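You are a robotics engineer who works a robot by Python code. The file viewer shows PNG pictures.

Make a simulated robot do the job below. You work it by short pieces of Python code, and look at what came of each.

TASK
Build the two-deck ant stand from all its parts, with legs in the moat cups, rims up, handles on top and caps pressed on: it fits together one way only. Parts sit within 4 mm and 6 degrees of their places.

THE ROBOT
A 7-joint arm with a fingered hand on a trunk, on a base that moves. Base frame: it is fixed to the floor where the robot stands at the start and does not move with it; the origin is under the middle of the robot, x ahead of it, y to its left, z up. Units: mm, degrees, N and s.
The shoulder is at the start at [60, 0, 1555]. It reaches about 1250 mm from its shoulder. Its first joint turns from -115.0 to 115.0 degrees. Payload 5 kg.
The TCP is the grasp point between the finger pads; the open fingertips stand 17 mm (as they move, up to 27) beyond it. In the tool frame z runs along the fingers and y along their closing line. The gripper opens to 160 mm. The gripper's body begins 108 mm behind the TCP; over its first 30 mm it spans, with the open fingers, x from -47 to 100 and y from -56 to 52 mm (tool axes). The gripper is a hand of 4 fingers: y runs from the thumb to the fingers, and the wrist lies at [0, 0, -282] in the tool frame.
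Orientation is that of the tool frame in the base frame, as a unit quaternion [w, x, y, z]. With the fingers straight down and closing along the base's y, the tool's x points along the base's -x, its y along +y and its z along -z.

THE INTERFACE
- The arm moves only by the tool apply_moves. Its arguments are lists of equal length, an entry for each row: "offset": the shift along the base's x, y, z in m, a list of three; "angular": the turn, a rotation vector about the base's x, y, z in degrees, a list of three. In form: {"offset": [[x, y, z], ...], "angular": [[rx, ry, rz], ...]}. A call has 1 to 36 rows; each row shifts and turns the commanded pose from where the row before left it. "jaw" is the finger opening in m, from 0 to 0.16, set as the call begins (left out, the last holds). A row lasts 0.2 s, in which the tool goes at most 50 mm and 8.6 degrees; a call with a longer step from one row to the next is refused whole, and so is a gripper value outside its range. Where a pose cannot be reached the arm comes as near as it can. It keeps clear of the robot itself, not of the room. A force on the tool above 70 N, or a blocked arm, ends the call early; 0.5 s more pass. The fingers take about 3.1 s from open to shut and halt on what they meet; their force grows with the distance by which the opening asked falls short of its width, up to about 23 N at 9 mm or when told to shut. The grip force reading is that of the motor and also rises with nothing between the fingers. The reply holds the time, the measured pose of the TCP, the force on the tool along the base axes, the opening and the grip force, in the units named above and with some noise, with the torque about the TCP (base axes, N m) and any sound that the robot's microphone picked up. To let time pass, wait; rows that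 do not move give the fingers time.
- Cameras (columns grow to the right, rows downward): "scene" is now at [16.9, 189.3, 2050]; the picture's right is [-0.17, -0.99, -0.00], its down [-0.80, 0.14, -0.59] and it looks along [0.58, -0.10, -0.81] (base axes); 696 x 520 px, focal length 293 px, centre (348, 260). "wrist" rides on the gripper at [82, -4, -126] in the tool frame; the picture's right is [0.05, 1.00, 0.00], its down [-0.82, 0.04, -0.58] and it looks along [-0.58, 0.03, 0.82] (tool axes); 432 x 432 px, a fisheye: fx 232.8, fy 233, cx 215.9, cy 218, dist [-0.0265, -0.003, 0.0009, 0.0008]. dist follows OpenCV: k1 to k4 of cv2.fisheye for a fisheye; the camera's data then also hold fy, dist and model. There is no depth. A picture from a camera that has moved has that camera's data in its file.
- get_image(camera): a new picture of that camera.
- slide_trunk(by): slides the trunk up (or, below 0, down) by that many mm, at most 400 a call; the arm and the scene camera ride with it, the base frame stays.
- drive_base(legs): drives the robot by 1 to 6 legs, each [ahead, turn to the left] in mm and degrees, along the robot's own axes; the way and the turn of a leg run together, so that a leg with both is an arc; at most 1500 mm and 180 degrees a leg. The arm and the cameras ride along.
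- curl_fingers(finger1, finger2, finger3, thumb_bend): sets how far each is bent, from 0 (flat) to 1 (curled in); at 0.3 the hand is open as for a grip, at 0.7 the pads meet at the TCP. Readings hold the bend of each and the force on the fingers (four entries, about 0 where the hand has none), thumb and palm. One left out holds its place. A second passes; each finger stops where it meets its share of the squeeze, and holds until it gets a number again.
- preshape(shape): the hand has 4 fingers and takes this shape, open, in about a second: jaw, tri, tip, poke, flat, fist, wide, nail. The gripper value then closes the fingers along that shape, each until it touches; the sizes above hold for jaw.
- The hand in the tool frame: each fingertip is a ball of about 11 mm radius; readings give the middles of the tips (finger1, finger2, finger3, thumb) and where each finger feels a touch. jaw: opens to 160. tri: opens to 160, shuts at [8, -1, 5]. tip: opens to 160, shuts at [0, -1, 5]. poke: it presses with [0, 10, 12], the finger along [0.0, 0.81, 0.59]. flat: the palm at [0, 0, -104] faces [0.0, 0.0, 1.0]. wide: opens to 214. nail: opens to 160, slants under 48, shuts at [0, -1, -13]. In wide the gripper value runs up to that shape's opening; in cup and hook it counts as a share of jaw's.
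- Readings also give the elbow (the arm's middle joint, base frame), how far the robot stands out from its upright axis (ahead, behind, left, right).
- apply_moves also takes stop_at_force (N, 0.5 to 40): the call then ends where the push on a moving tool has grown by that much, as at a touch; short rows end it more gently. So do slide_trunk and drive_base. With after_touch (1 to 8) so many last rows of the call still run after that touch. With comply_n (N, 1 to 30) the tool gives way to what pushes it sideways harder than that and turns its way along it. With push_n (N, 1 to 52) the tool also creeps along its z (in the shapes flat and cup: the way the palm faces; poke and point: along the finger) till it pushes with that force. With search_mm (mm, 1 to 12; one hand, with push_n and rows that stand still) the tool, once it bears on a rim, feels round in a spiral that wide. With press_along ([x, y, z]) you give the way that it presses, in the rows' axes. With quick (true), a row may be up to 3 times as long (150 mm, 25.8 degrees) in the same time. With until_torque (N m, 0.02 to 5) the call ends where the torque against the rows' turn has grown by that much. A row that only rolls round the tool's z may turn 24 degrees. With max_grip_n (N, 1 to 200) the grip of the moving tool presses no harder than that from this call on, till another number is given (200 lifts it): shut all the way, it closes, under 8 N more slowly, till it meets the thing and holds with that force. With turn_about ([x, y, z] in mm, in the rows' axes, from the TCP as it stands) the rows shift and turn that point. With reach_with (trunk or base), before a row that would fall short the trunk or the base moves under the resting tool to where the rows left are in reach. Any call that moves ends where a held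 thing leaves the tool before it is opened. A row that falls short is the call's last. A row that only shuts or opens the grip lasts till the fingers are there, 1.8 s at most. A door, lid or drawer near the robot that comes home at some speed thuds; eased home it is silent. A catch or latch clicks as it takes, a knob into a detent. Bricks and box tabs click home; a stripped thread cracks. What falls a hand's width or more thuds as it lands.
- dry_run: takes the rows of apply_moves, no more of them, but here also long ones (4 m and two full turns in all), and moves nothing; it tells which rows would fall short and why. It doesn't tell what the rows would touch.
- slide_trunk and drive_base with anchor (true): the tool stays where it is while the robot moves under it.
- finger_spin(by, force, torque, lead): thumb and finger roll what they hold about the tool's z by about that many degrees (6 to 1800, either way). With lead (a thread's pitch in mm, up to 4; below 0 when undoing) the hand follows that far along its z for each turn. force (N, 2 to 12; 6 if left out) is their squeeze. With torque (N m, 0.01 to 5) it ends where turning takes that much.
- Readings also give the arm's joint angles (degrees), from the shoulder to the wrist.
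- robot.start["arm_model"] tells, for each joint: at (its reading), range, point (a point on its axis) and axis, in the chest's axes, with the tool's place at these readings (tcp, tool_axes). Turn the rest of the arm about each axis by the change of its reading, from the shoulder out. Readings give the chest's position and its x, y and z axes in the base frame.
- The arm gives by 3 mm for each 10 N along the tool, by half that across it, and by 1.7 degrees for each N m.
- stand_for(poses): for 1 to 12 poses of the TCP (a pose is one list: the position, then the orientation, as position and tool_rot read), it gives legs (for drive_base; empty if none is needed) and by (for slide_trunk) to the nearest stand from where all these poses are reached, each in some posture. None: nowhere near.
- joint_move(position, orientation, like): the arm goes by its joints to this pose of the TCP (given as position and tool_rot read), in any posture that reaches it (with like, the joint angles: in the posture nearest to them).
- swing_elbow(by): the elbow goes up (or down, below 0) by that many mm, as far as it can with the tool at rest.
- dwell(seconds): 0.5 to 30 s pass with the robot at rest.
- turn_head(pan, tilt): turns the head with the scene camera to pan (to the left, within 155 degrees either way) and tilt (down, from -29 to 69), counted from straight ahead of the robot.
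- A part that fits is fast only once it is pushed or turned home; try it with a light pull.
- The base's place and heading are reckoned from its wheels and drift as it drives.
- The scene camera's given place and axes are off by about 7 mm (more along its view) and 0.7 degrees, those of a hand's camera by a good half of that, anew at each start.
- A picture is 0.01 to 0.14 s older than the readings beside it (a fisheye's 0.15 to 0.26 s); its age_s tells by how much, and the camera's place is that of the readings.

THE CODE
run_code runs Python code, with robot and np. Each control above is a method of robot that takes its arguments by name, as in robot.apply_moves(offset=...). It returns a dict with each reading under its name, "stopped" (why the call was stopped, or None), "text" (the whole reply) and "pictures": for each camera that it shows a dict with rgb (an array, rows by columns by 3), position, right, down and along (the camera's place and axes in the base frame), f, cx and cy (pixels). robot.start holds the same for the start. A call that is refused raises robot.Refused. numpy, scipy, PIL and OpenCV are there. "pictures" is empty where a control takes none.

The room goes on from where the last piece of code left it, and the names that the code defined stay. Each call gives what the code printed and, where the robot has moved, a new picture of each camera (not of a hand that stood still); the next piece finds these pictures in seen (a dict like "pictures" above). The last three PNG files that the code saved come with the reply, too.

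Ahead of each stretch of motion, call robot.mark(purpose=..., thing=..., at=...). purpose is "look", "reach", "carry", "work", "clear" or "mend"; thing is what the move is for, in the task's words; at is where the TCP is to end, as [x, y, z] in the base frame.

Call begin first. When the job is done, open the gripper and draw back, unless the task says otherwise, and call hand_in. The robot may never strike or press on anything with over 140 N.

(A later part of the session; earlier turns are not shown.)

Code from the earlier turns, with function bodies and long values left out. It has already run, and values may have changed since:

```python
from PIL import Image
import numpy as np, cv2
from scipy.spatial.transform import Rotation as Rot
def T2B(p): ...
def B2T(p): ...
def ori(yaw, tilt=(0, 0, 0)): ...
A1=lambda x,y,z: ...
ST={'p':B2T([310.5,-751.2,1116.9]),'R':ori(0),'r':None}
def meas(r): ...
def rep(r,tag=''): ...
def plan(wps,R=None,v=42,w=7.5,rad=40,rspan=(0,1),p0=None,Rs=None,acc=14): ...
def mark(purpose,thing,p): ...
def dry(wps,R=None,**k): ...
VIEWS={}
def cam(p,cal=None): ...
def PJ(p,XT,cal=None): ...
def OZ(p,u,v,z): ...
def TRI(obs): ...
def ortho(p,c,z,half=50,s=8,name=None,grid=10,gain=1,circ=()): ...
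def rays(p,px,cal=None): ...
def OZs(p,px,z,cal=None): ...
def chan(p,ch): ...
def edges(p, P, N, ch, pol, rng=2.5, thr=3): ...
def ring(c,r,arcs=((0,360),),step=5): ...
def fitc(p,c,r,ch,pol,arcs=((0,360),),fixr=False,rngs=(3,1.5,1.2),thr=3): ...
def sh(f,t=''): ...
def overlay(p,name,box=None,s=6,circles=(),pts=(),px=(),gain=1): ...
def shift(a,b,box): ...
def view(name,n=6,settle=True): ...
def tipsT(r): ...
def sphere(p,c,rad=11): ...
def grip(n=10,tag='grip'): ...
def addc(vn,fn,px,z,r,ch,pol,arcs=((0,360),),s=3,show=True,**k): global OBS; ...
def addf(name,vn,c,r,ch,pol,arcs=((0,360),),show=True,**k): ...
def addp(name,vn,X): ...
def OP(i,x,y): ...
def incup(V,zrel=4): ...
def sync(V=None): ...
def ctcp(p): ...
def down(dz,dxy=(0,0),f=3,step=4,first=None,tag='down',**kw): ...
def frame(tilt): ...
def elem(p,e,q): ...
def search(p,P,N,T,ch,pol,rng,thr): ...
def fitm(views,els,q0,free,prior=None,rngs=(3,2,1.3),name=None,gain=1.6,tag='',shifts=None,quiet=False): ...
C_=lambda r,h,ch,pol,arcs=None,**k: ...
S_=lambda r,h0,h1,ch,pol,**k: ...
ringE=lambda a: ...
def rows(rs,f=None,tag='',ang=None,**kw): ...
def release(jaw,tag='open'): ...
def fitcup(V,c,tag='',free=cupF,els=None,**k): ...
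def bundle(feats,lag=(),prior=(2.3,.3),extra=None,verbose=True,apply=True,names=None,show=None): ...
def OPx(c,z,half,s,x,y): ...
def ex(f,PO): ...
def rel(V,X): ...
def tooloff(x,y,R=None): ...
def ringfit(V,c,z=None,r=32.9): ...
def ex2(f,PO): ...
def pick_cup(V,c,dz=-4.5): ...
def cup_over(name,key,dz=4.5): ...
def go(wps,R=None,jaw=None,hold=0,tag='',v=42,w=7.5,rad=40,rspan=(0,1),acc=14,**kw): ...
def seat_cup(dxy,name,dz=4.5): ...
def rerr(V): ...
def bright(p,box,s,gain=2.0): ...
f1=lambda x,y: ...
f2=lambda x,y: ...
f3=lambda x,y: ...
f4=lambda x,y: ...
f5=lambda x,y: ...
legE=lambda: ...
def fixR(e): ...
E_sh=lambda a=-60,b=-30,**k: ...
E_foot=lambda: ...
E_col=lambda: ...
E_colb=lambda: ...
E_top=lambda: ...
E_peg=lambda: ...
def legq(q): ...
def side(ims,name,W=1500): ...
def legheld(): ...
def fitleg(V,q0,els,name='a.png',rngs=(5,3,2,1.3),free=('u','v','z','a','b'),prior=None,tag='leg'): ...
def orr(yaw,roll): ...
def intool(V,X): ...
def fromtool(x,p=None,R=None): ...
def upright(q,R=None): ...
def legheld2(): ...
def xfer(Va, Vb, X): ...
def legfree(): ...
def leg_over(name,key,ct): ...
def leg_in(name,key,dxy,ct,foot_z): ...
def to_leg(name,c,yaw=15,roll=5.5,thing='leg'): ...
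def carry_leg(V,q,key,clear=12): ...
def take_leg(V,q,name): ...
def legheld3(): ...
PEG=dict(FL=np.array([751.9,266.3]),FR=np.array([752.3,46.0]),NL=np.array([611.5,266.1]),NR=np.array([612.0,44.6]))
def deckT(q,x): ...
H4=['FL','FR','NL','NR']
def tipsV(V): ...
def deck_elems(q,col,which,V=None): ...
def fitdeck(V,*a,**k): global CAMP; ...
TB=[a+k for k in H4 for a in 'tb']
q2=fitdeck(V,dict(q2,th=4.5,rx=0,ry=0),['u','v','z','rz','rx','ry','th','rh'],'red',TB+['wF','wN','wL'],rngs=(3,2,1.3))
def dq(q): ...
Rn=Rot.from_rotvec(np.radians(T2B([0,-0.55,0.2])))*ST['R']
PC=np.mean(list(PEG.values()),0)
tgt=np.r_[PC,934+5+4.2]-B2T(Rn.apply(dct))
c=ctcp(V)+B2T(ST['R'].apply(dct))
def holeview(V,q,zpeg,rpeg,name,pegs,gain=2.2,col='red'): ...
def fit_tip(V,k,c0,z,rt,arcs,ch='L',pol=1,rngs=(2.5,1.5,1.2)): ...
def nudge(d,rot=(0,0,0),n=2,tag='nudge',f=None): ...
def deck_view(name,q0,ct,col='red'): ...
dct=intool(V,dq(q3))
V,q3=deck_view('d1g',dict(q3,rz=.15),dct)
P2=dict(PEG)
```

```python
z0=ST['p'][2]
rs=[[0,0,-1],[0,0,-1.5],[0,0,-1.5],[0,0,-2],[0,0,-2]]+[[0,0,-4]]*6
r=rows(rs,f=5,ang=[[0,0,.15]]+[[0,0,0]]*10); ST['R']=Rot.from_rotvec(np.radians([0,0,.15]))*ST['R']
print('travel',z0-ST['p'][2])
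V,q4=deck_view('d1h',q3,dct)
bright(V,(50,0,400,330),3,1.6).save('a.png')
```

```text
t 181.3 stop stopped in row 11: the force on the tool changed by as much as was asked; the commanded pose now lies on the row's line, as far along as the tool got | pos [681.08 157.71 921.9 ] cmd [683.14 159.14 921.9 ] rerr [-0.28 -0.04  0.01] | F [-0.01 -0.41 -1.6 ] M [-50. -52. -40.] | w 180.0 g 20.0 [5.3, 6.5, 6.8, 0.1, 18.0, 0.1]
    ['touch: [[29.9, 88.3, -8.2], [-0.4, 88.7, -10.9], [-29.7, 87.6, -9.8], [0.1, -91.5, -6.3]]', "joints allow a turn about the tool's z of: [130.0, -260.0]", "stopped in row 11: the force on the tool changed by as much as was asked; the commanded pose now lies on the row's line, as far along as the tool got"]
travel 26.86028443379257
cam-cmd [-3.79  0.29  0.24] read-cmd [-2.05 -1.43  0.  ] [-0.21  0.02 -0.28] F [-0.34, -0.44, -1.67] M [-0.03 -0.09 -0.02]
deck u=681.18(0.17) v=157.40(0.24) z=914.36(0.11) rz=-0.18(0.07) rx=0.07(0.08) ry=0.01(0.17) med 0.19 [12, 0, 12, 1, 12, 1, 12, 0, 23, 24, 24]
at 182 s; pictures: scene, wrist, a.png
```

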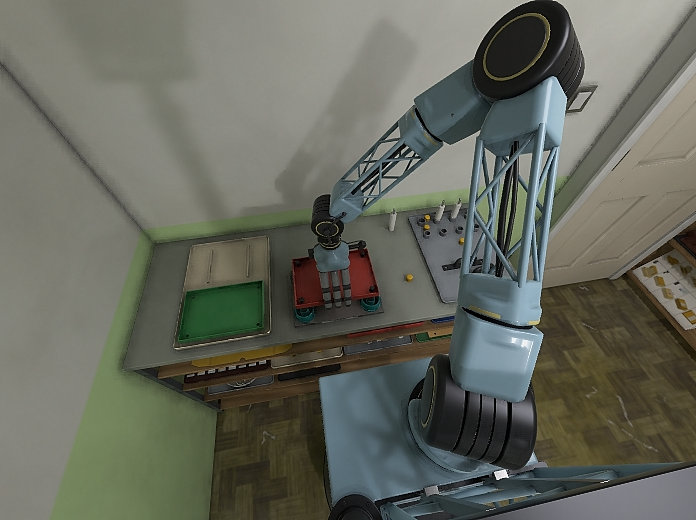

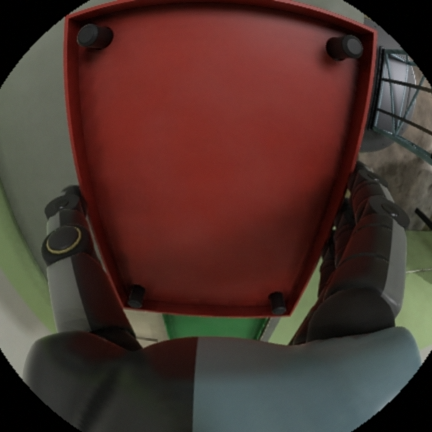

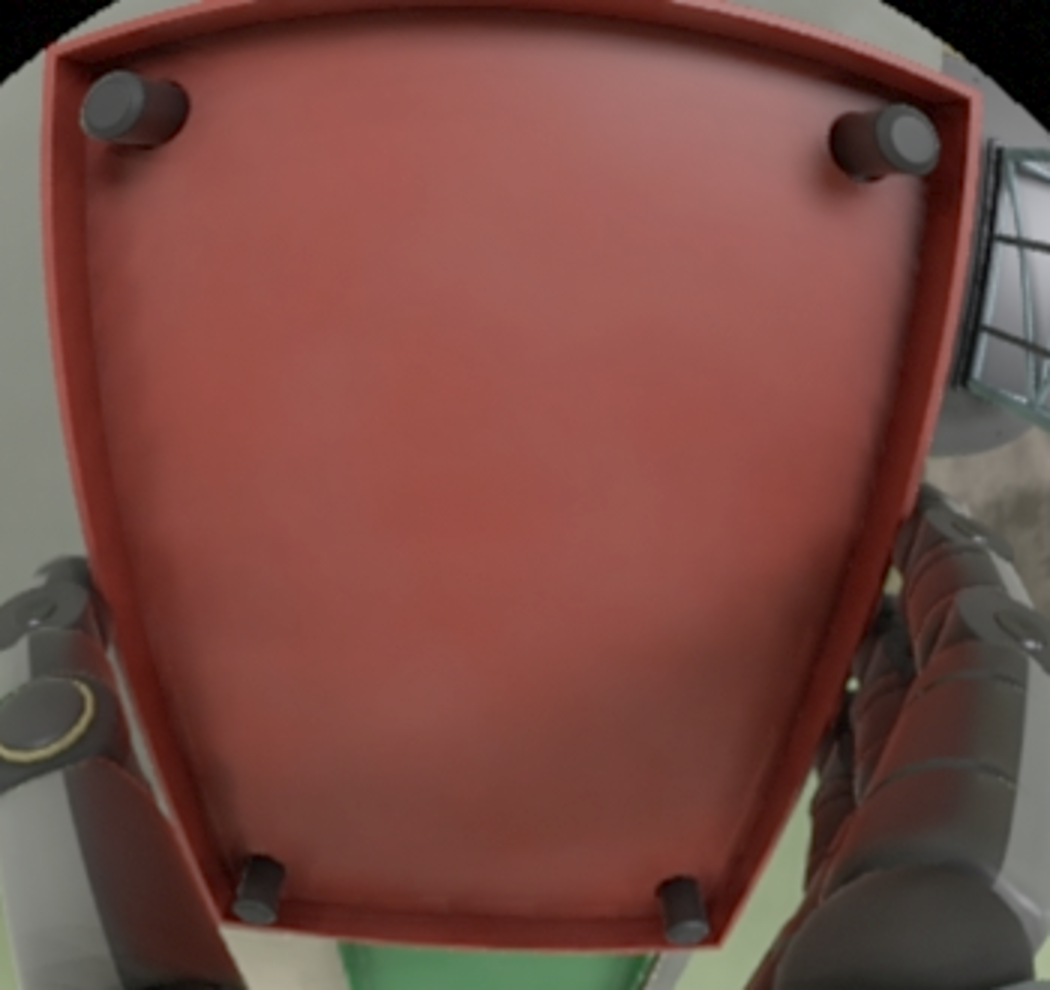

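```python
r=rows([[0,0,-.9],[0,0,0],[0,0,0]],tag='settle')
mark('clear','lower deck',ST['p']+[0,0,70])
release(197)
go([ST['p']+[0,0,65],[745,90,1010]],R=ori(68),rad=30,rspan=(.4,1))
robot.preshape(shape='tip')
V=view('deck1'); print(ctcp(V)-ST['p'],V['tcp']-ST['p'],rerr(V)); bright(V,(0,0,432,432),2.5,1.4).save('a.png')
```

```text
settle t 182.5 stop None | pos [681.18 157.73 921.8 ] cmd [683.14 159.14 921.  ] rerr [-0.28 -0.04 -0.14] | F [ 0.1 -0.9  0.1] M [-30. -48. -20.] | w 180.0 g 19.9 [5.3, 6.4, 6.9, 0.1, 18.0, 0.0]
    ['mean force: [-0.49, 0.2, 0.18]', 'touch: [[29.7, 88.7, -9.3], [0.0, 88.4, -9.4], [-29.7, 87.9, -9.9], [-0.1, -92.4, -6.0]]', "joints allow a turn about the tool's z of: [130.0, -260.0]"]
open t 183.7 stop None | pos [682.63 157.24 921.5 ] cmd [683.14 159.14 921.  ] rerr [-0.14  0.14 -0.04] | F [-0.75  0.14  0.7 ] M [ 5. 22.  0.] | w 197.0 g 0.0 [0.0, 0.0, 0.0, 0.0, 0.0, 0.0]
    ['mean force: [-0.19, 0.03, 0.75]', "joints allow a turn about the tool's z of: [130.0, -260.0]"]
 t 185.8 stop None | pos [ 743.86   89.01 1010.3 ] cmd [ 745.   90. 1010.] rerr [0.25 0.06 0.24] | F [ 0.12 -0.08  0.  ] M [53. -8. 10.] | w 197.7 g 0.1 [0.0, 0.0, 0.1, 0.0, 0.1, 0.1]
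    ["joints allow a turn about the tool's z of: [120.0, -260.0]"]
[-1.46 -0.27  1.27] [-0.74  0.44  0.  ] [0.14 0.06 0.06]
at 187 s; pictures: scene, wrist, a.png
```

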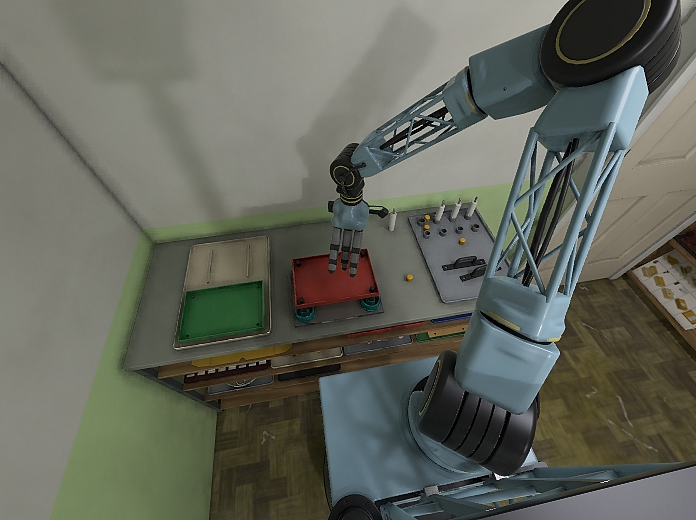

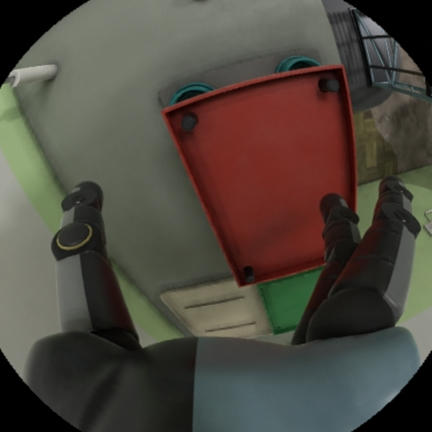

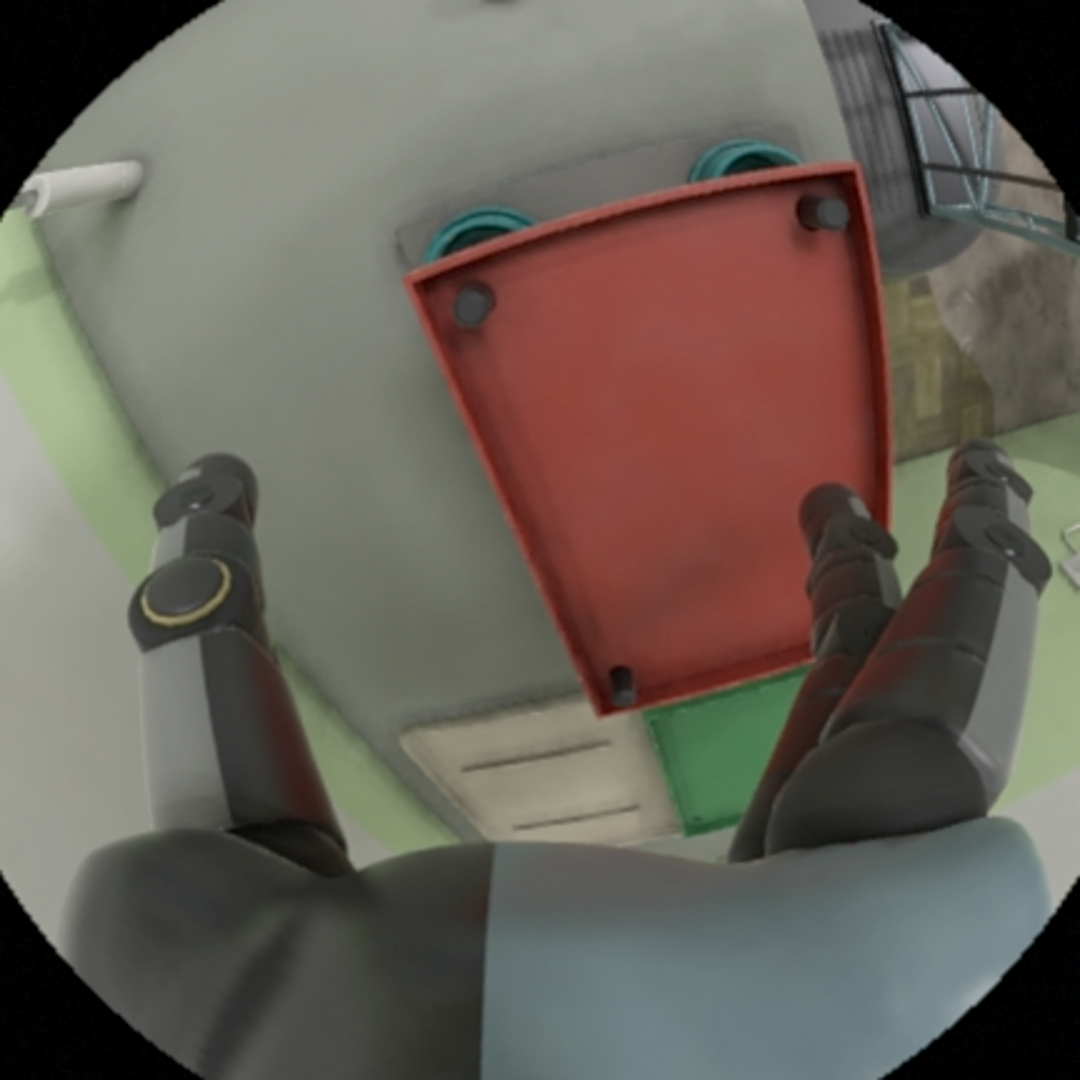

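```python
POST=dict(rb=12.1,rp=3.85,hp=26.5,L=88.)
P_side=lambda a,b,ch='B',**k:S_('rb',a,b,ch,-1,**k)
P_foot=lambda ch='B':C_('rb',lambda q:-q['L']+.5,ch,-1,((125,235),),step=10)
P_rim=lambda:C_('rb',-.4,'B',-1,((28,88),(-88,-28)),step=10)
P_tip=lambda:C_('rp',lambda q:q['hp']-1.2,'L',0,((-60,60),),step=20,w=.7)
P_base=lambda:C_('rp',0,'L',1,((110,250),),step=20,w=.7)
def fitpost(V,q0,els,name='a.png',rngs=(5,3,2,1.3),free=('u','v','z','a','b'),prior=None,tag='post'):
    q=fitm(V,els,dict(POST,**q0),list(free),name=name,rngs=rngs,gain=1.3,prior=prior,tag=tag)
    ax=frame((q['a'],q['b']))[2]; c=legq(q); q['foot']=c-ax*q['L']; q['top']=c+ax*q['hp']; q['ax']=ax; return q
mark('reach','post',[936.8,-115.7,903])
pre=np.array([936.8,-115.2,958])
go([pre+[0,0,50],pre],R=orr(25,4.5),jaw=38,rad=35,rspan=(0,.8),acc=10,v=34)
V=view('p0a'); print(ctcp(V)-ST['p'],V['tcp']-ST['p'],rerr(V),V['r']['fingertips'])
q=fitpost([V,VIEWS['l0a'],VIEWS['r2a']],dict(u=936.8,v=-115.7,z=908),[P_side(-80,-6),P_foot(),P_rim(),P_tip(),P_base()],free=('u','v','z','L','hp','rb'),name=None)
POST.update({k:q[k] for k in ('L','hp','rb')})
q=fitpost(V,dict(u=q['u'],v=q['v'],z=q['z']),[P_side(-80,-6),P_foot(),P_rim(),P_tip(),P_base()],free=('u','v','z'),prior={'z':.6})
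```

```text
t 190.2 stop None | pos [ 933.86 -115.78  959.8 ] cmd [ 936.8 -115.2  958. ] rerr [ 0.01 -0.03  0.21] | F [-0.63  0.06 -0.2 ] M [-39.  -9. -10.] | w 40.1 g 0.1 [0.0, 0.0, 0.0, 0.0, 0.0, 0.0]
    ["joints allow a turn about the tool's z of: [100.0, -270.0]"]
[-1.34 -1.19  0.58] [-2.94 -0.58  1.9 ] [-0.1  -0.18  0.1 ] [[30.1, 125.0, -14.3], [-0.5, 30.4, 5.3], [-30.1, 122.2, -13.6], [0.0, -32.3, 4.5]]
post u=936.61(0.22) v=-116.09(0.13) z=909.15(0.35) L=88.58(0.61) hp=23.77(0.80) rb=11.85(0.10) med 0.22 [24, 12, 14, 0, 8, 24, 11, 14, 4, 8, 15, 11, 12, 6, 8]
post u=936.57(0.32) v=-116.08(0.24) z=909.34(0.70) med 0.18 [24, 12, 14, 0, 8]
at 191 s; pictures: scene, wrist, a.png
```

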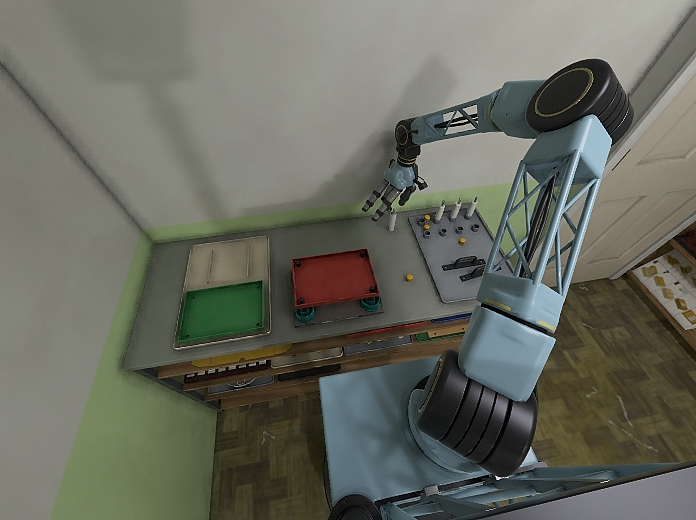

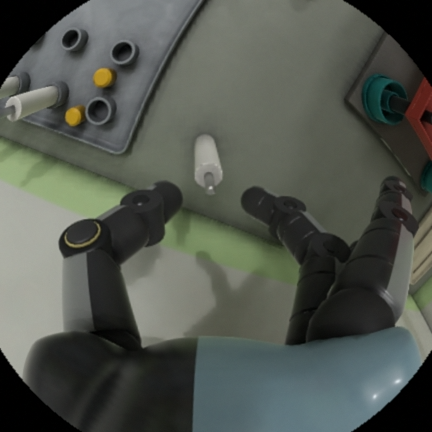

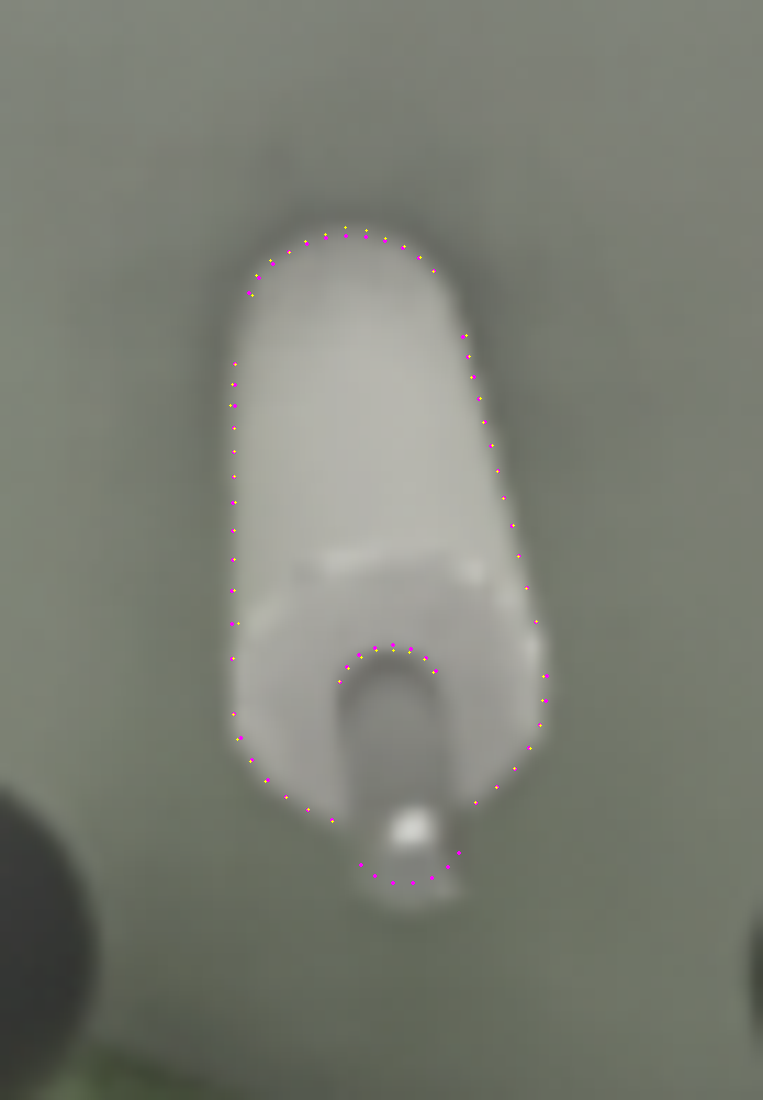

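```python
POST['hp']=27.
def take_post(V,q,name,els):
    R=ST['R']
    tgt=rel(V,legq(q)-q['ax']*12)-B2T(R.apply([0,-1.3,5.2]))
    go([tgt],v=25,acc=9,tag='down',hold=1)
    r=grip(10)
    V=view(name); t=ctcp(V); c=t+B2T(ST['R'].apply([0,-1.5,5.2]))+[0,0,12]
    q=fitpost(V,dict(u=c[0],v=c[1],z=c[2]),els,prior={'z':.8,'a':2,'b':3},rngs=(4,3,2,1.3))
    print('tool rel',intool(V,legq(q)),V['r']['fingertips'])
    return V,q
heldP=lambda ch='B':[P_side(-82,-34,ch),P_foot(ch),C_('rb',-.4,'B',-1,((24,64),(-64,-24)),step=8),P_base(),S_('rp',14,24,'L',0,n=5,w=.5)]
V,q=take_post(V,q,'p0b',heldP())
```

```text
down t 192.2 stop None | pos [ 936.15 -115.06  900.8 ] cmd [ 937.53 -114.09  902.04] rerr [ 0.01 -0.03  0.21] | F [ 0.19  0.97 -0.6 ] M [ -5. -22.  30.] | w 38.8 g 0.0 [0.0, 0.1, 0.1, 0.1, 0.1, 0.0]
    ["joints allow a turn about the tool's z of: [100.0, -270.0]"]
grip t 193.5 stop None | pos [ 935.96 -115.1   900.7 ] cmd [ 937.53 -114.09  902.04] rerr [ 0.01 -0.03  0.21] | F [-0.63  0.06  0.2 ] M [ 46. -20.  10.] | w 21.3 g 9.6 [0.0, 6.3, 0.1, 0.0, 6.4, 0.0]
    ['mean force: [0.26, -0.13, 0.13]', 'touch: [-, [-1.4, 11.2, 5.0], -, [0.2, -12.5, 3.7]]', "joints allow a turn about the tool's z of: [100.0, -270.0]"]
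    tips [[29.3, 121.0, -10.0], [-0.1, 18.8, 6.1], [-30.5, 116.8, -8.2], [-0.5, -22.4, 3.3]]
post u=937.09(0.86) v=-115.61(0.60) z=910.38(1.37) a=0.51(0.38) b=0.16(0.29) med 0.10 [24, 12, 12, 8, 7]
tool rel [-0.13 -0.04 -9.04] [[30.5, 110.1, -2.5], [-0.1, 18.8, 6.1], [-30.4, 107.9, -2.0], [0.4, -22.5, 2.3]]
at 194 s; pictures: scene, wrist, a.png
```

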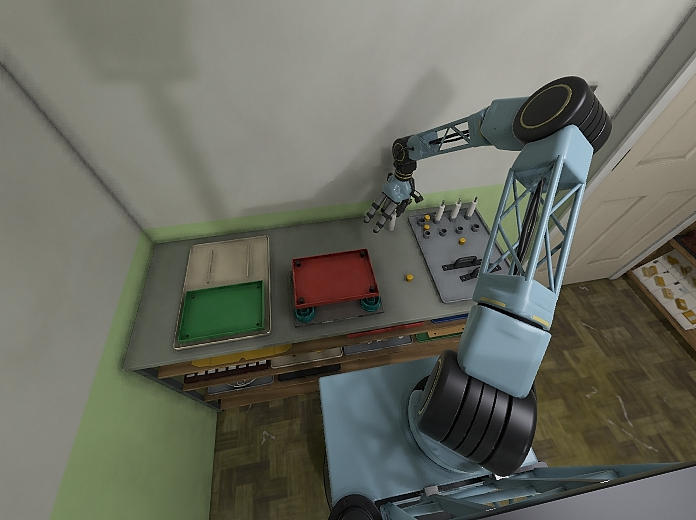

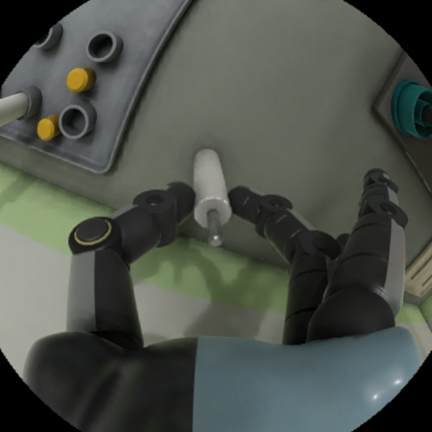

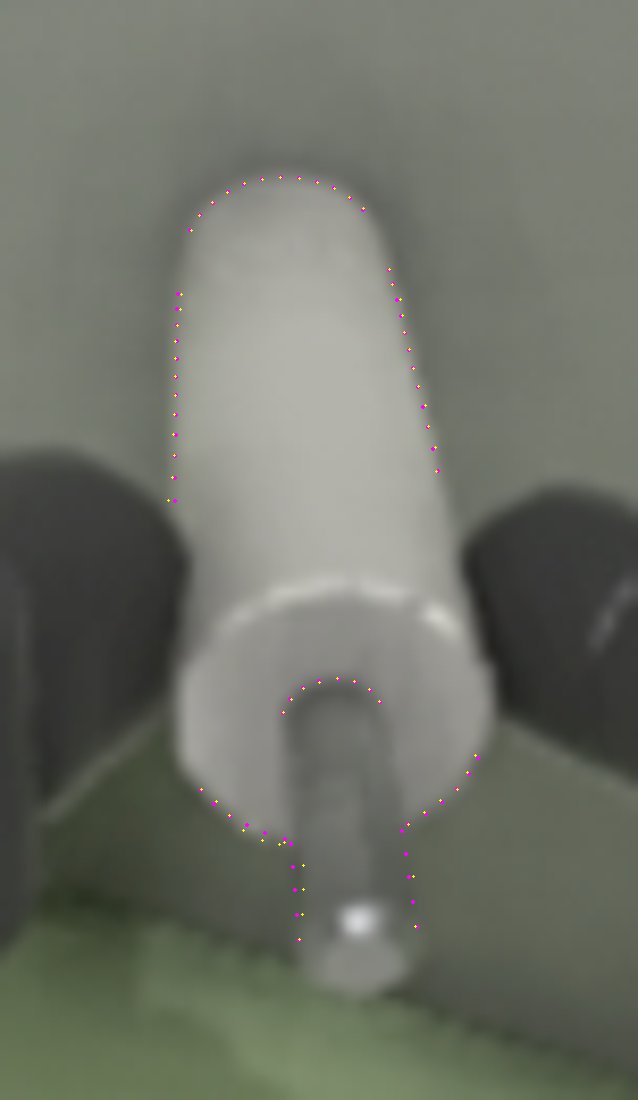

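```python
ZF=913.7  # red deck's floor
def fitpeg(V,c,els=None,name=None,tag='peg',rngs=(3.5,2,1.3)):
    els=els or [C_(6.8,0,'R',1,((115,245),),step=10),S_(6.8,3,17,'R',1,n=6)]
    g=fitm(V,els,dict(u=c[0],v=c[1],z=ZF),['u','v'],tag=tag,rngs=rngs,name=name); return np.array([g['u'],g['v']])
for vn,ks in (('deck1',('FR','NR','FL')),('d1h',H4)):
    for k in ks: fitpeg(VIEWS[vn],PEG[k],[C_(6.8,0,'R',1,((115,245),),step=10),C_(6.8,18.8,'R',1,((-65,65),),step=10)],tag=vn+' '+k)
def carry_post(V,q,key,clear=14,via=()):
    c=legq(q); ct=intool(V,c); ft=intool(V,c-[0,0,POST['L']]); tgt=np.r_[PEG[key],934+clear]-B2T(ST['R'].apply(ft))
    tgt=tgt-np.clip(0.6*((ctcp(V)+V['tcp'])/2-ST['p']),-1.5,1.5)
    mark('carry','post',tgt-[0,0,clear+20])
    up=ST['p'].copy(); up[2]=1065
    go([up,*via,tgt+[0,0,45],tgt],rad=30,acc=11)
    return ct
def post_over(name,key,ct):
    V=view(name); c=ctcp(V)+B2T(ST['R'].apply(ct))
    q=fitpost(V,dict(u=c[0],v=c[1],z=c[2]),heldP(),prior={'z':.4},name=None,rngs=(3.5,2,1.3))
    g=fitpeg(V,PEG[key],[C_(6.9,0,'R',1,((125,235),),step=8)])
    d=g-q['foot'][:2]; print('foot',q['foot'],'shift',d,'prior shift',PEG[key]-q['foot'][:2],'cam-cmd',ctcp(V)-ST['p'],'read-cmd',V['tcp']-ST['p'],rerr(V))
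    cc=PJ(V,q['foot'])[0]
    overlay(V,'a.png',(int(cc[0]-35),int(cc[1]-45),int(cc[0]+35),int(cc[1]+35)),12,circles=[((*g,ZF),6.9),(q['foot'],POST['rb'])],gain=1.4)
    return V,q,d
q=fitpost(V,dict(u=q['u'],v=q['v'],z=909.3),heldP(),prior={'z':.3},name=None,rngs=(2,1.3))
ct=carry_post(V,q,'FL')
V,q,d=post_over('p0c','FL',ct)
```

```text
deck1 FR u=752.09(0.29) v=45.99(0.26) med 0.29 [14, 14]
deck1 NR u=612.53(0.31) v=45.74(0.30) med 0.15 [14, 4]
deck1 FL u=752.07(0.47) v=266.95(0.39) med 0.08 [14, 7]
d1h FL u=751.47(0.61) v=267.47(0.43) med 0.29 [14, 4]
d1h FR u=750.68(0.16) v=47.81(0.21) med 0.20 [14, 14]
d1h NL u=611.05(0.39) v=267.82(0.42) med 0.14 [14, 5]
d1h NR u=611.61(0.18) v=47.23(0.32) med 0.26 [14, 5]
post u=937.71(0.30) v=-115.22(0.23) z=909.37(0.35) a=0.74(0.23) b=0.26(0.20) med 0.14 [24, 12, 12, 8, 7]
 t 198.0 stop None | pos [ 749.92  267.29 1028.4 ] cmd [ 751.58  267.11 1029.19] rerr [-0.15  0.05 -0.02] | F [ 0.73 -0.04 -0.2 ] M [-16.  68.  10.] | w 21.9 g 9.9 [0.0, 8.1, 0.0, 0.0, 8.2, 0.1]
    ['touch: [-, [-1.5, 11.3, 5.4], -, [-0.6, -12.9, 4.0]]', "joints allow a turn about the tool's z of: [60.0, -320.0]"]
post u=751.78(0.41) v=268.31(0.30) z=1037.46(0.59) a=1.18(0.27) b=0.32(0.21) med 0.13 [24, 12, 9, 8, 10]
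peg u=751.87(0.28) v=266.63(0.36) med 0.07 [14]
foot [749.95 267.81 948.9 ] shift [ 1.92 -1.18] prior shift [ 1.95 -1.51] cam-cmd [-1.06  1.34  0.13] read-cmd [-1.76  0.16 -0.49] [0.1  0.01 0.05]
at 199 s; pictures: scene, wrist, a.png
```

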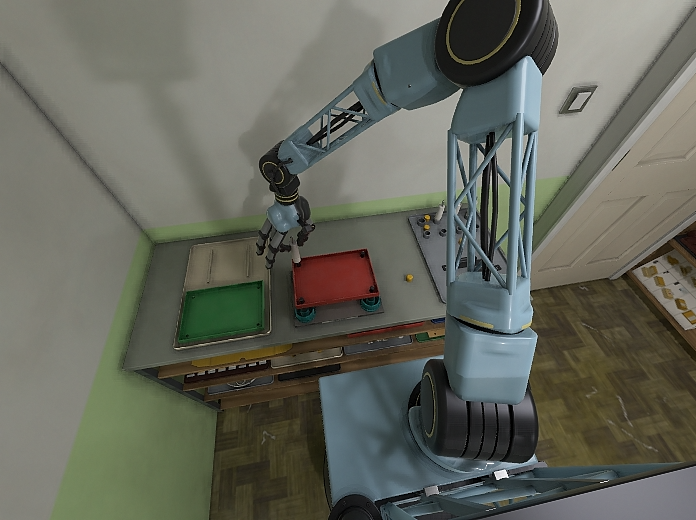

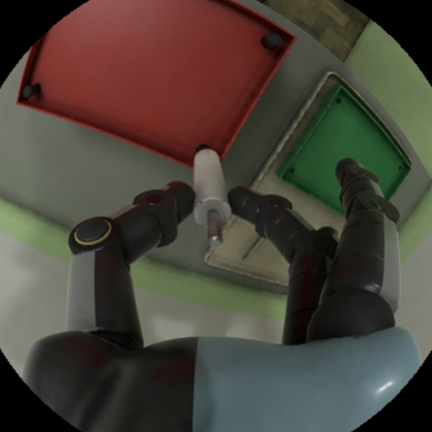

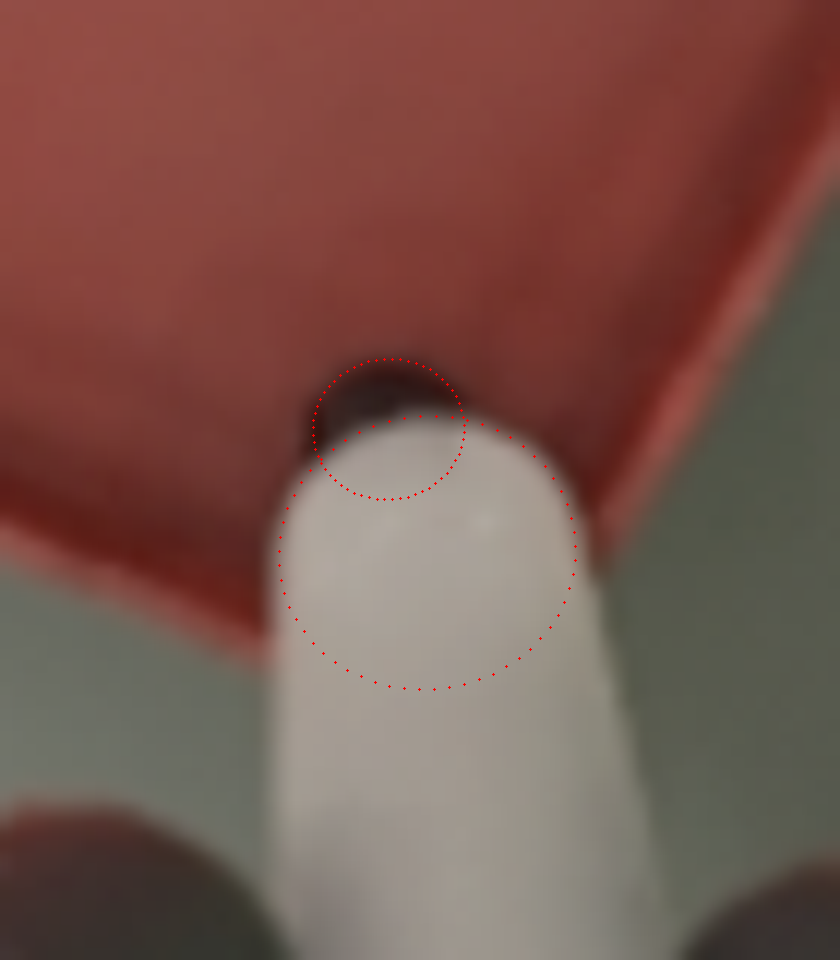

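```python
def post_in(name,dxy,ct,foot_z):
    z0=ST['p'][2]; gap=foot_z-934
    rs=[[dxy[0],dxy[1],-2]]+[[0,0,-(gap-5)/2]]*2+[[0,0,-2]]*4+[[0,0,-4.6]]*4
    r=rows(rs,f=3)
    V=view(name); c=ctcp(V)+B2T(ST['R'].apply(ct))
    q=fitpost(V,dict(u=c[0],v=c[1],z=c[2]),heldP(),prior={'z':.6},name=None,rngs=(3.5,2,1.3))
    print('travel',z0-ST['p'][2],'foot',q['foot'],'mean F',V['r']['mean force'],'cam-cmd',ctcp(V)-ST['p'],'read-cmd',V['tcp']-ST['p'])
    bright(V,(160,115,270,255),7,1.4).save('a.png'); return V,q
ct=intool(V,legq(q))
V,q=post_in('p0d',(1.8,-1.1),ct,q['foot'][2])
```

```text
t 201.4 stop stopped in row 11: the force on the tool changed by as much as was asked; the commanded pose now lies on the row's line, as far along as the tool got | pos [750.78 265.74 996.7 ] cmd [753.38 266.01 996.7 ] rerr [-0.1  -0.06  0.1 ] | F [-0.62  1.4  -0.6 ] M [10.  2. 10.] | w 22.6 g 10.1 [0.0, 8.6, 0.0, 0.0, 8.5, 0.0]
    ['touch: [-, [-0.8, 11.6, 5.0], -, [-0.8, -11.7, 3.9]]', "joints allow a turn about the tool's z of: [60.0, -320.0]", "stopped in row 11: the force on the tool changed by as much as was asked; the commanded pose now lies on the row's line, as far along as the tool got"]
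post u=753.87(0.51) v=264.48(0.37) z=1005.62(0.77) a=0.93(0.28) b=-0.05(0.23) med 0.08 [23, 12, 11, 8, 10]
travel 32.48656658515097 foot [752.43 264.55 917.06] mean F [-0.21, 0.36, -0.05] cam-cmd [-0.8  -1.6   0.56] read-cmd [-2.6  -0.27  0.  ]
at 204 s; pictures: scene, wrist, a.png
```

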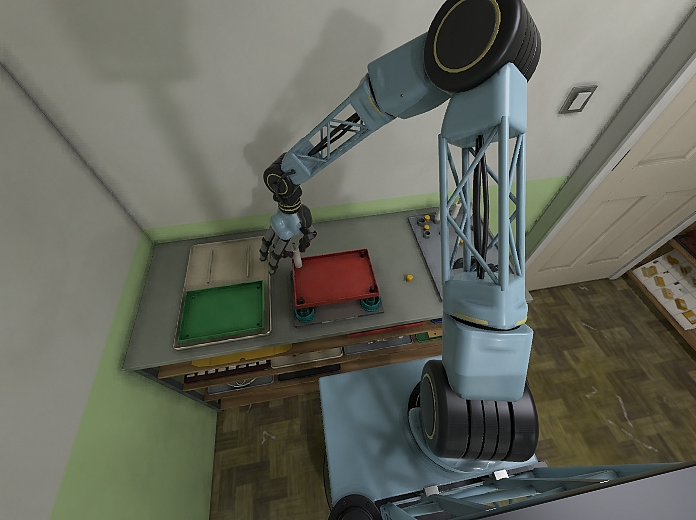

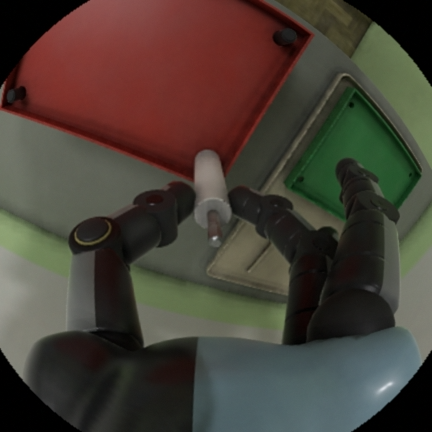

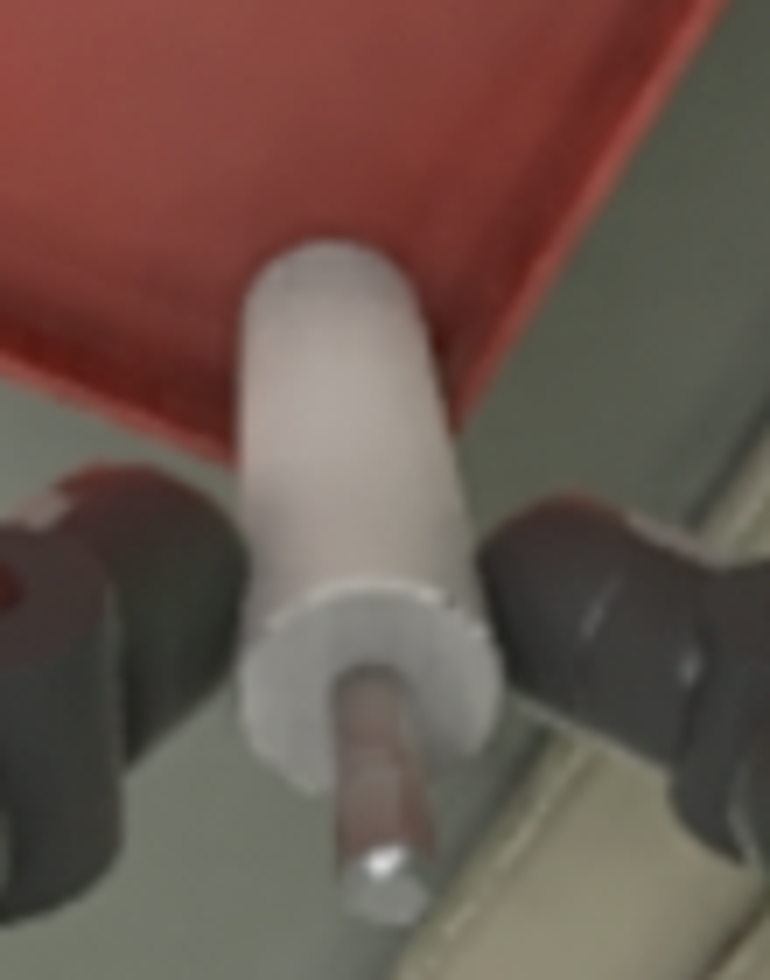

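```python
r=rows([[0,0,-1]]*6,f=5)
V=view('p0e'); rep(V['r']); c=ctcp(V)+B2T(ST['R'].apply(ct))
q=fitpost(V,dict(u=c[0],v=c[1],z=c[2]),heldP(),prior={'z':.6},name=None,rngs=(3.5,2,1.3)); print(q['foot'],intool(V,legq(q)),ct)
```

```text
t 205.5 stop stopped in row 4: the force on the tool changed by as much as was asked; the commanded pose now lies on the row's line, as far along as the tool got | pos [751.54 264.68 995.7 ] cmd [753.38 266.01 995.7 ] rerr [-0.1  -0.06  0.1 ] | F [0.51 0.94 2.2 ] M [ 43. -11. -20.] | w 22.6 g 9.9 [0.0, 9.1, 0.0, 0.1, 8.5, 0.0]
    ['touch: [-, [-0.6, 11.3, 5.2], -, [-0.6, -11.5, 4.8]]', "joints allow a turn about the tool's z of: [60.0, -320.0]", "stopped in row 4: the force on the tool changed by as much as was asked; the commanded pose now lies on the row's line, as far along as the tool got"]
 t 206.1 stop None | pos [751.56 264.58 995.7 ] cmd [753.38 266.01 995.7 ] rerr [-0.1  -0.06  0.1 ] | F [-0.08  0.8   1.5 ] M [17. 14.  0.] | w 22.6 g 9.4 [0.1, 9.0, 0.0, 0.0, 8.4, 0.0]
    ['mean force: [-0.37, 0.84, 1.45]', 'touch: [-, [-0.8, 10.8, 4.8], -, [-1.6, -12.2, 4.7]]']
post u=750.99(0.85) v=264.72(0.59) z=1007.39(1.43) a=0.08(0.37) b=-0.82(0.27) med 0.11 [24, 12, 11, 8, 10]
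[750.86 265.98 918.82] [  0.54   0.15 -11.06] [-1.08 -0.02 -8.17]
at 207 s; pictures: scene, wrist
```

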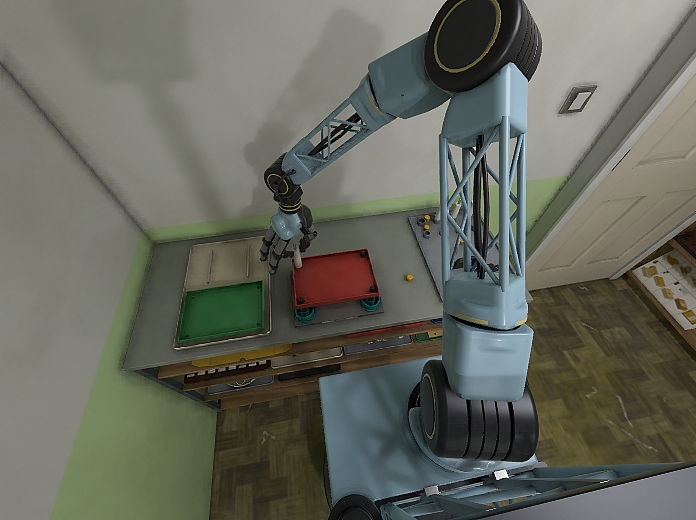

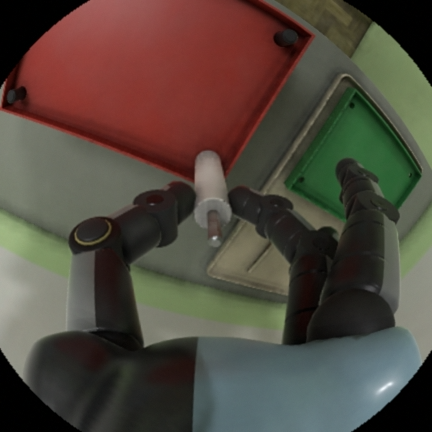

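```python
freeP=lambda:[P_side(-62,-6),P_rim(),P_base()]
def to_post(name,c):
    mark('clear','post',ST['p']+[0,0,60]); release(38)
    pre=np.array(c)+[0,0.5,50]
    mark('reach','post',np.array(c)+[0,0,-7])
    go([ST['p']+[0,0,72],[pre[0]-25,pre[1]+45,1055],pre+[0,0,48],pre],R=orr(25,4.5),rad=35,acc=11)
    V=view(name)
    q=fitpost(V,dict(u=c[0],v=c[1],z=c[2]),freeP(),prior={'z':.4,'a':.8,'b':.8},rngs=(5,3,2,1.3))
    print('cam-cmd',ctcp(V)-ST['p'],'read-cmd',V['tcp']-ST['p'],rerr(V)); return V,q
ST['p']=ST['p']+[-1.5,-0.8,0]
V,q=to_post('p1a',(942.3,-314.6,912.6))
overlay(V,'b.png',(40,130,300,330),4.5,gain=1.5,pts=[np.array([[942.3,-384,z] for z in np.arange(880,941,3)])+ (ctcp(V)-legq(q)-[0,0,-7])])
```

```text
open t 208.1 stop None | pos [751.36 264.13 995.3 ] cmd [751.88 265.21 995.7 ] rerr [-0.1  -0.06  0.1 ] | F [ 0.65 -0.16  0.3 ] M [-10.  -2.  30.] | w 38.6 g 0.0 [0.0, 0.0, 0.1, 0.1, 0.1, 0.0]
    ['mean force: [0.13, 0.12, 0.94]', "joints allow a turn about the tool's z of: [60.0, -320.0]"]
 t 212.8 stop None | pos [ 944.02 -314.88  962.7 ] cmd [ 942.3 -314.1  962.6] rerr [-0.14  0.05  0.1 ] | F [-0.25 -0.26  0.7 ] M [-42. -40.   0.] | w 36.2 g 0.0 [0.0, 0.0, 0.1, 0.1, 0.0, 0.1]
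    ["joints allow a turn about the tool's z of: [120.0, -250.0]"]
post u=940.26(0.30) v=-315.96(0.23) z=912.69(0.46) a=0.10(0.62) b=0.05(0.51) med 0.09 [23, 14, 8]
cam-cmd [ 0.37 -2.57 -0.82] read-cmd [ 1.98 -1.03  0.6 ] [-0.04 -0.06  0.11]
at 213 s; pictures: scene, wrist, a.png, b.png
```

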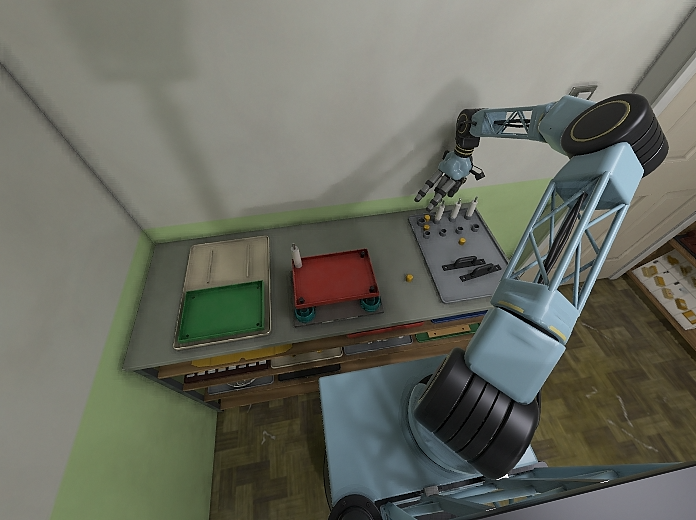

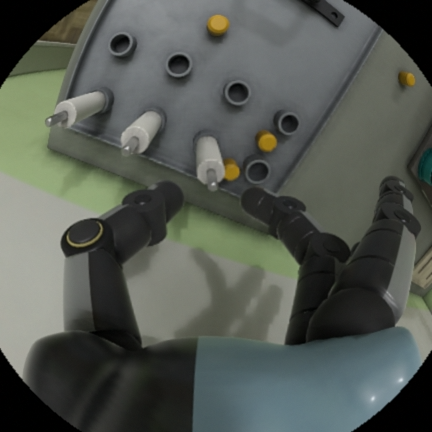

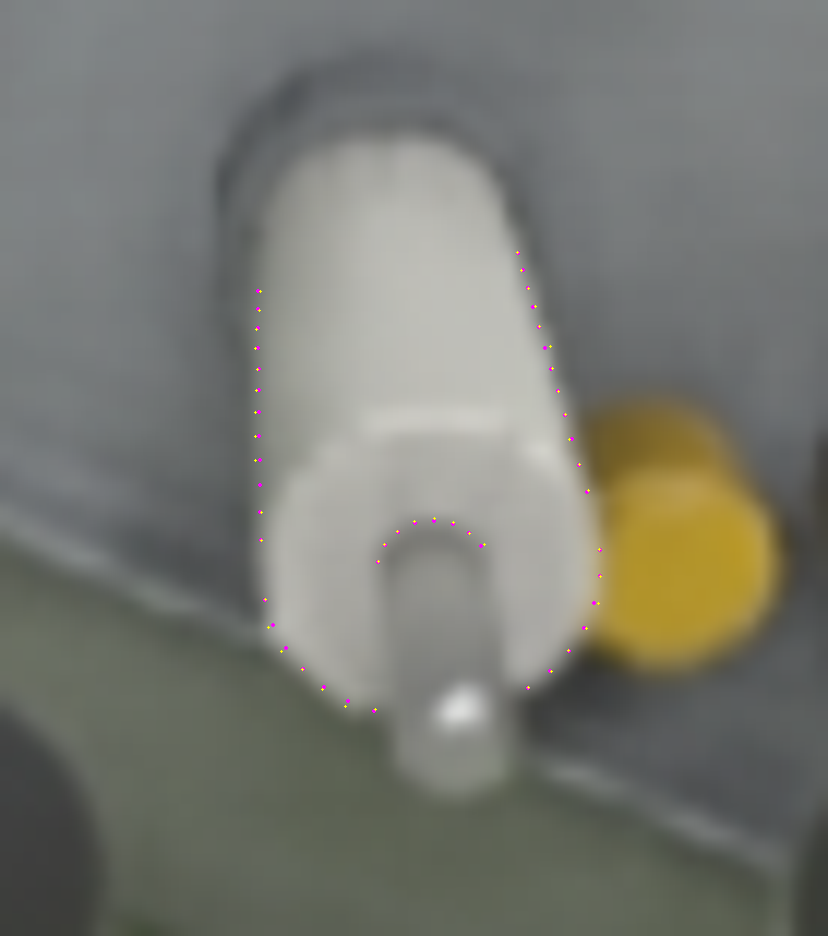

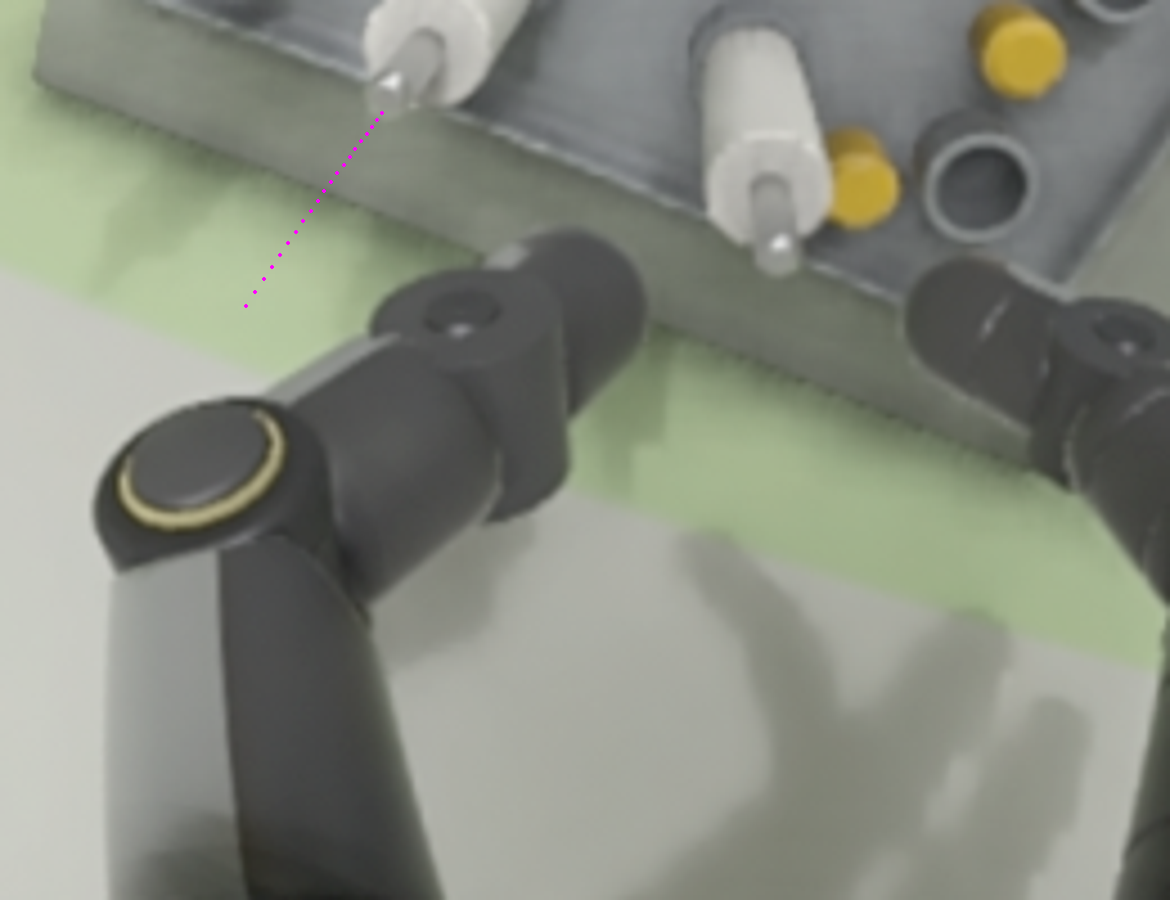

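```python
def take_post(V,q,name):
    R=ST['R']; z=q['z']
    tgt=rel(V,legq(q)-q['ax']*12)-B2T(R.apply([0,-1.3,5.2]))
    go([tgt],v=25,acc=9,tag='down',hold=1)
    r=grip(10)
    V=view(name); t=ctcp(V); c=t+B2T(ST['R'].apply([0,-1.5,5.2]))+[0,0,12]
    q=fitpost(V,dict(u=c[0],v=c[1],z=912.6+(t[2]-V['tcp'][2])/2),[P_side(-62,-34)]+heldP()[2:],prior={'z':.4,'a':1,'b':2},rngs=(4,3,2,1.3),name=None)
    print('tool rel',intool(V,legq(q)),V['r']['fingertips'])
    return V,q
V,q=take_post(V,q,'p1b')
if 17<V['r']['width']<26 and V['r']['grasp_force']>6:
    ct=carry_post(V,q,'NL')
    V,q,d=post_over('p1c','NL',ct)
```

```text
down t 214.6 stop None | pos [ 940.76 -311.82  908.  ] cmd [ 939.49 -312.6   906.79] rerr [-0.14  0.05  0.1 ] | F [-0.36  0.23  0.5 ] M [-29.  -7. -10.] | w 36.2 g 0.0 [0.1, 0.0, 0.1, 0.0, 0.0, 0.0]
    ["joints allow a turn about the tool's z of: [120.0, -250.0]"]
grip t 216.1 stop None | pos [ 940.9 -312.   907.8] cmd [ 939.49 -312.6   906.79] rerr [-0.1  -0.06  0.1 ] | F [-0.11  0.49  0.1 ] M [ -5. -22.  40.] | w 19.3 g 9.9 [0.0, 9.2, 0.1, 0.0, 9.2, 0.0]
    ['mean force: [0.0, 0.05, 0.12]', 'touch: [-, [-0.9, 12.4, 5.4], -, [-0.6, -10.4, 5.1]]', "joints allow a turn about the tool's z of: [120.0, -250.0]"]
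    tips [[30.4, 115.2, -6.4], [-0.1, 20.2, 6.1], [-30.1, 114.9, -7.1], [-0.2, -21.1, 3.9]]
post u=940.70(0.75) v=-312.50(0.54) z=914.70(1.17) a=0.01(0.73) b=2.17(0.61) med 0.15 [24, 12, 8, 6]
tool rel [ 0.09  1.66 -7.77] [[29.2, 102.8, 0.7], [-0.1, 20.2, 6.1], [-30.2, 103.0, 0.9], [-0.2, -21.1, 3.9]]
 t 221.9 stop None | pos [ 610.27  265.4  1029.  ] cmd [ 611.07  265.25 1028.36] rerr [-0.15  0.05 -0.02] | F [0.11 0.43 0.5 ] M [ 24. -15.   0.] | w 19.4 g 9.8 [0.1, 9.2, 0.1, 0.0, 9.1, 0.1]
    ['touch: [-, [-1.0, 12.5, 5.4], -, [-0.7, -10.5, 5.4]]', "joints allow a turn about the tool's z of: [60.0, -330.0]"]
post u=611.09(0.32) v=267.96(0.26) z=1035.32(0.40) a=0.04(0.22) b=1.89(0.21) med 0.09 [24, 12, 12, 8, 8]
peg u=612.08(0.29) v=266.91(0.39) med 0.12 [14]
foot [611.02 265.04 946.79] shift [1.06 1.88] prior shift [0.48 1.06] cam-cmd [ 0.1   1.62 -0.87] read-cmd [-0.56  0.41  0.24] [-0.06 -0.08  0.14]
at 222 s; pictures: scene, wrist, a.png
```

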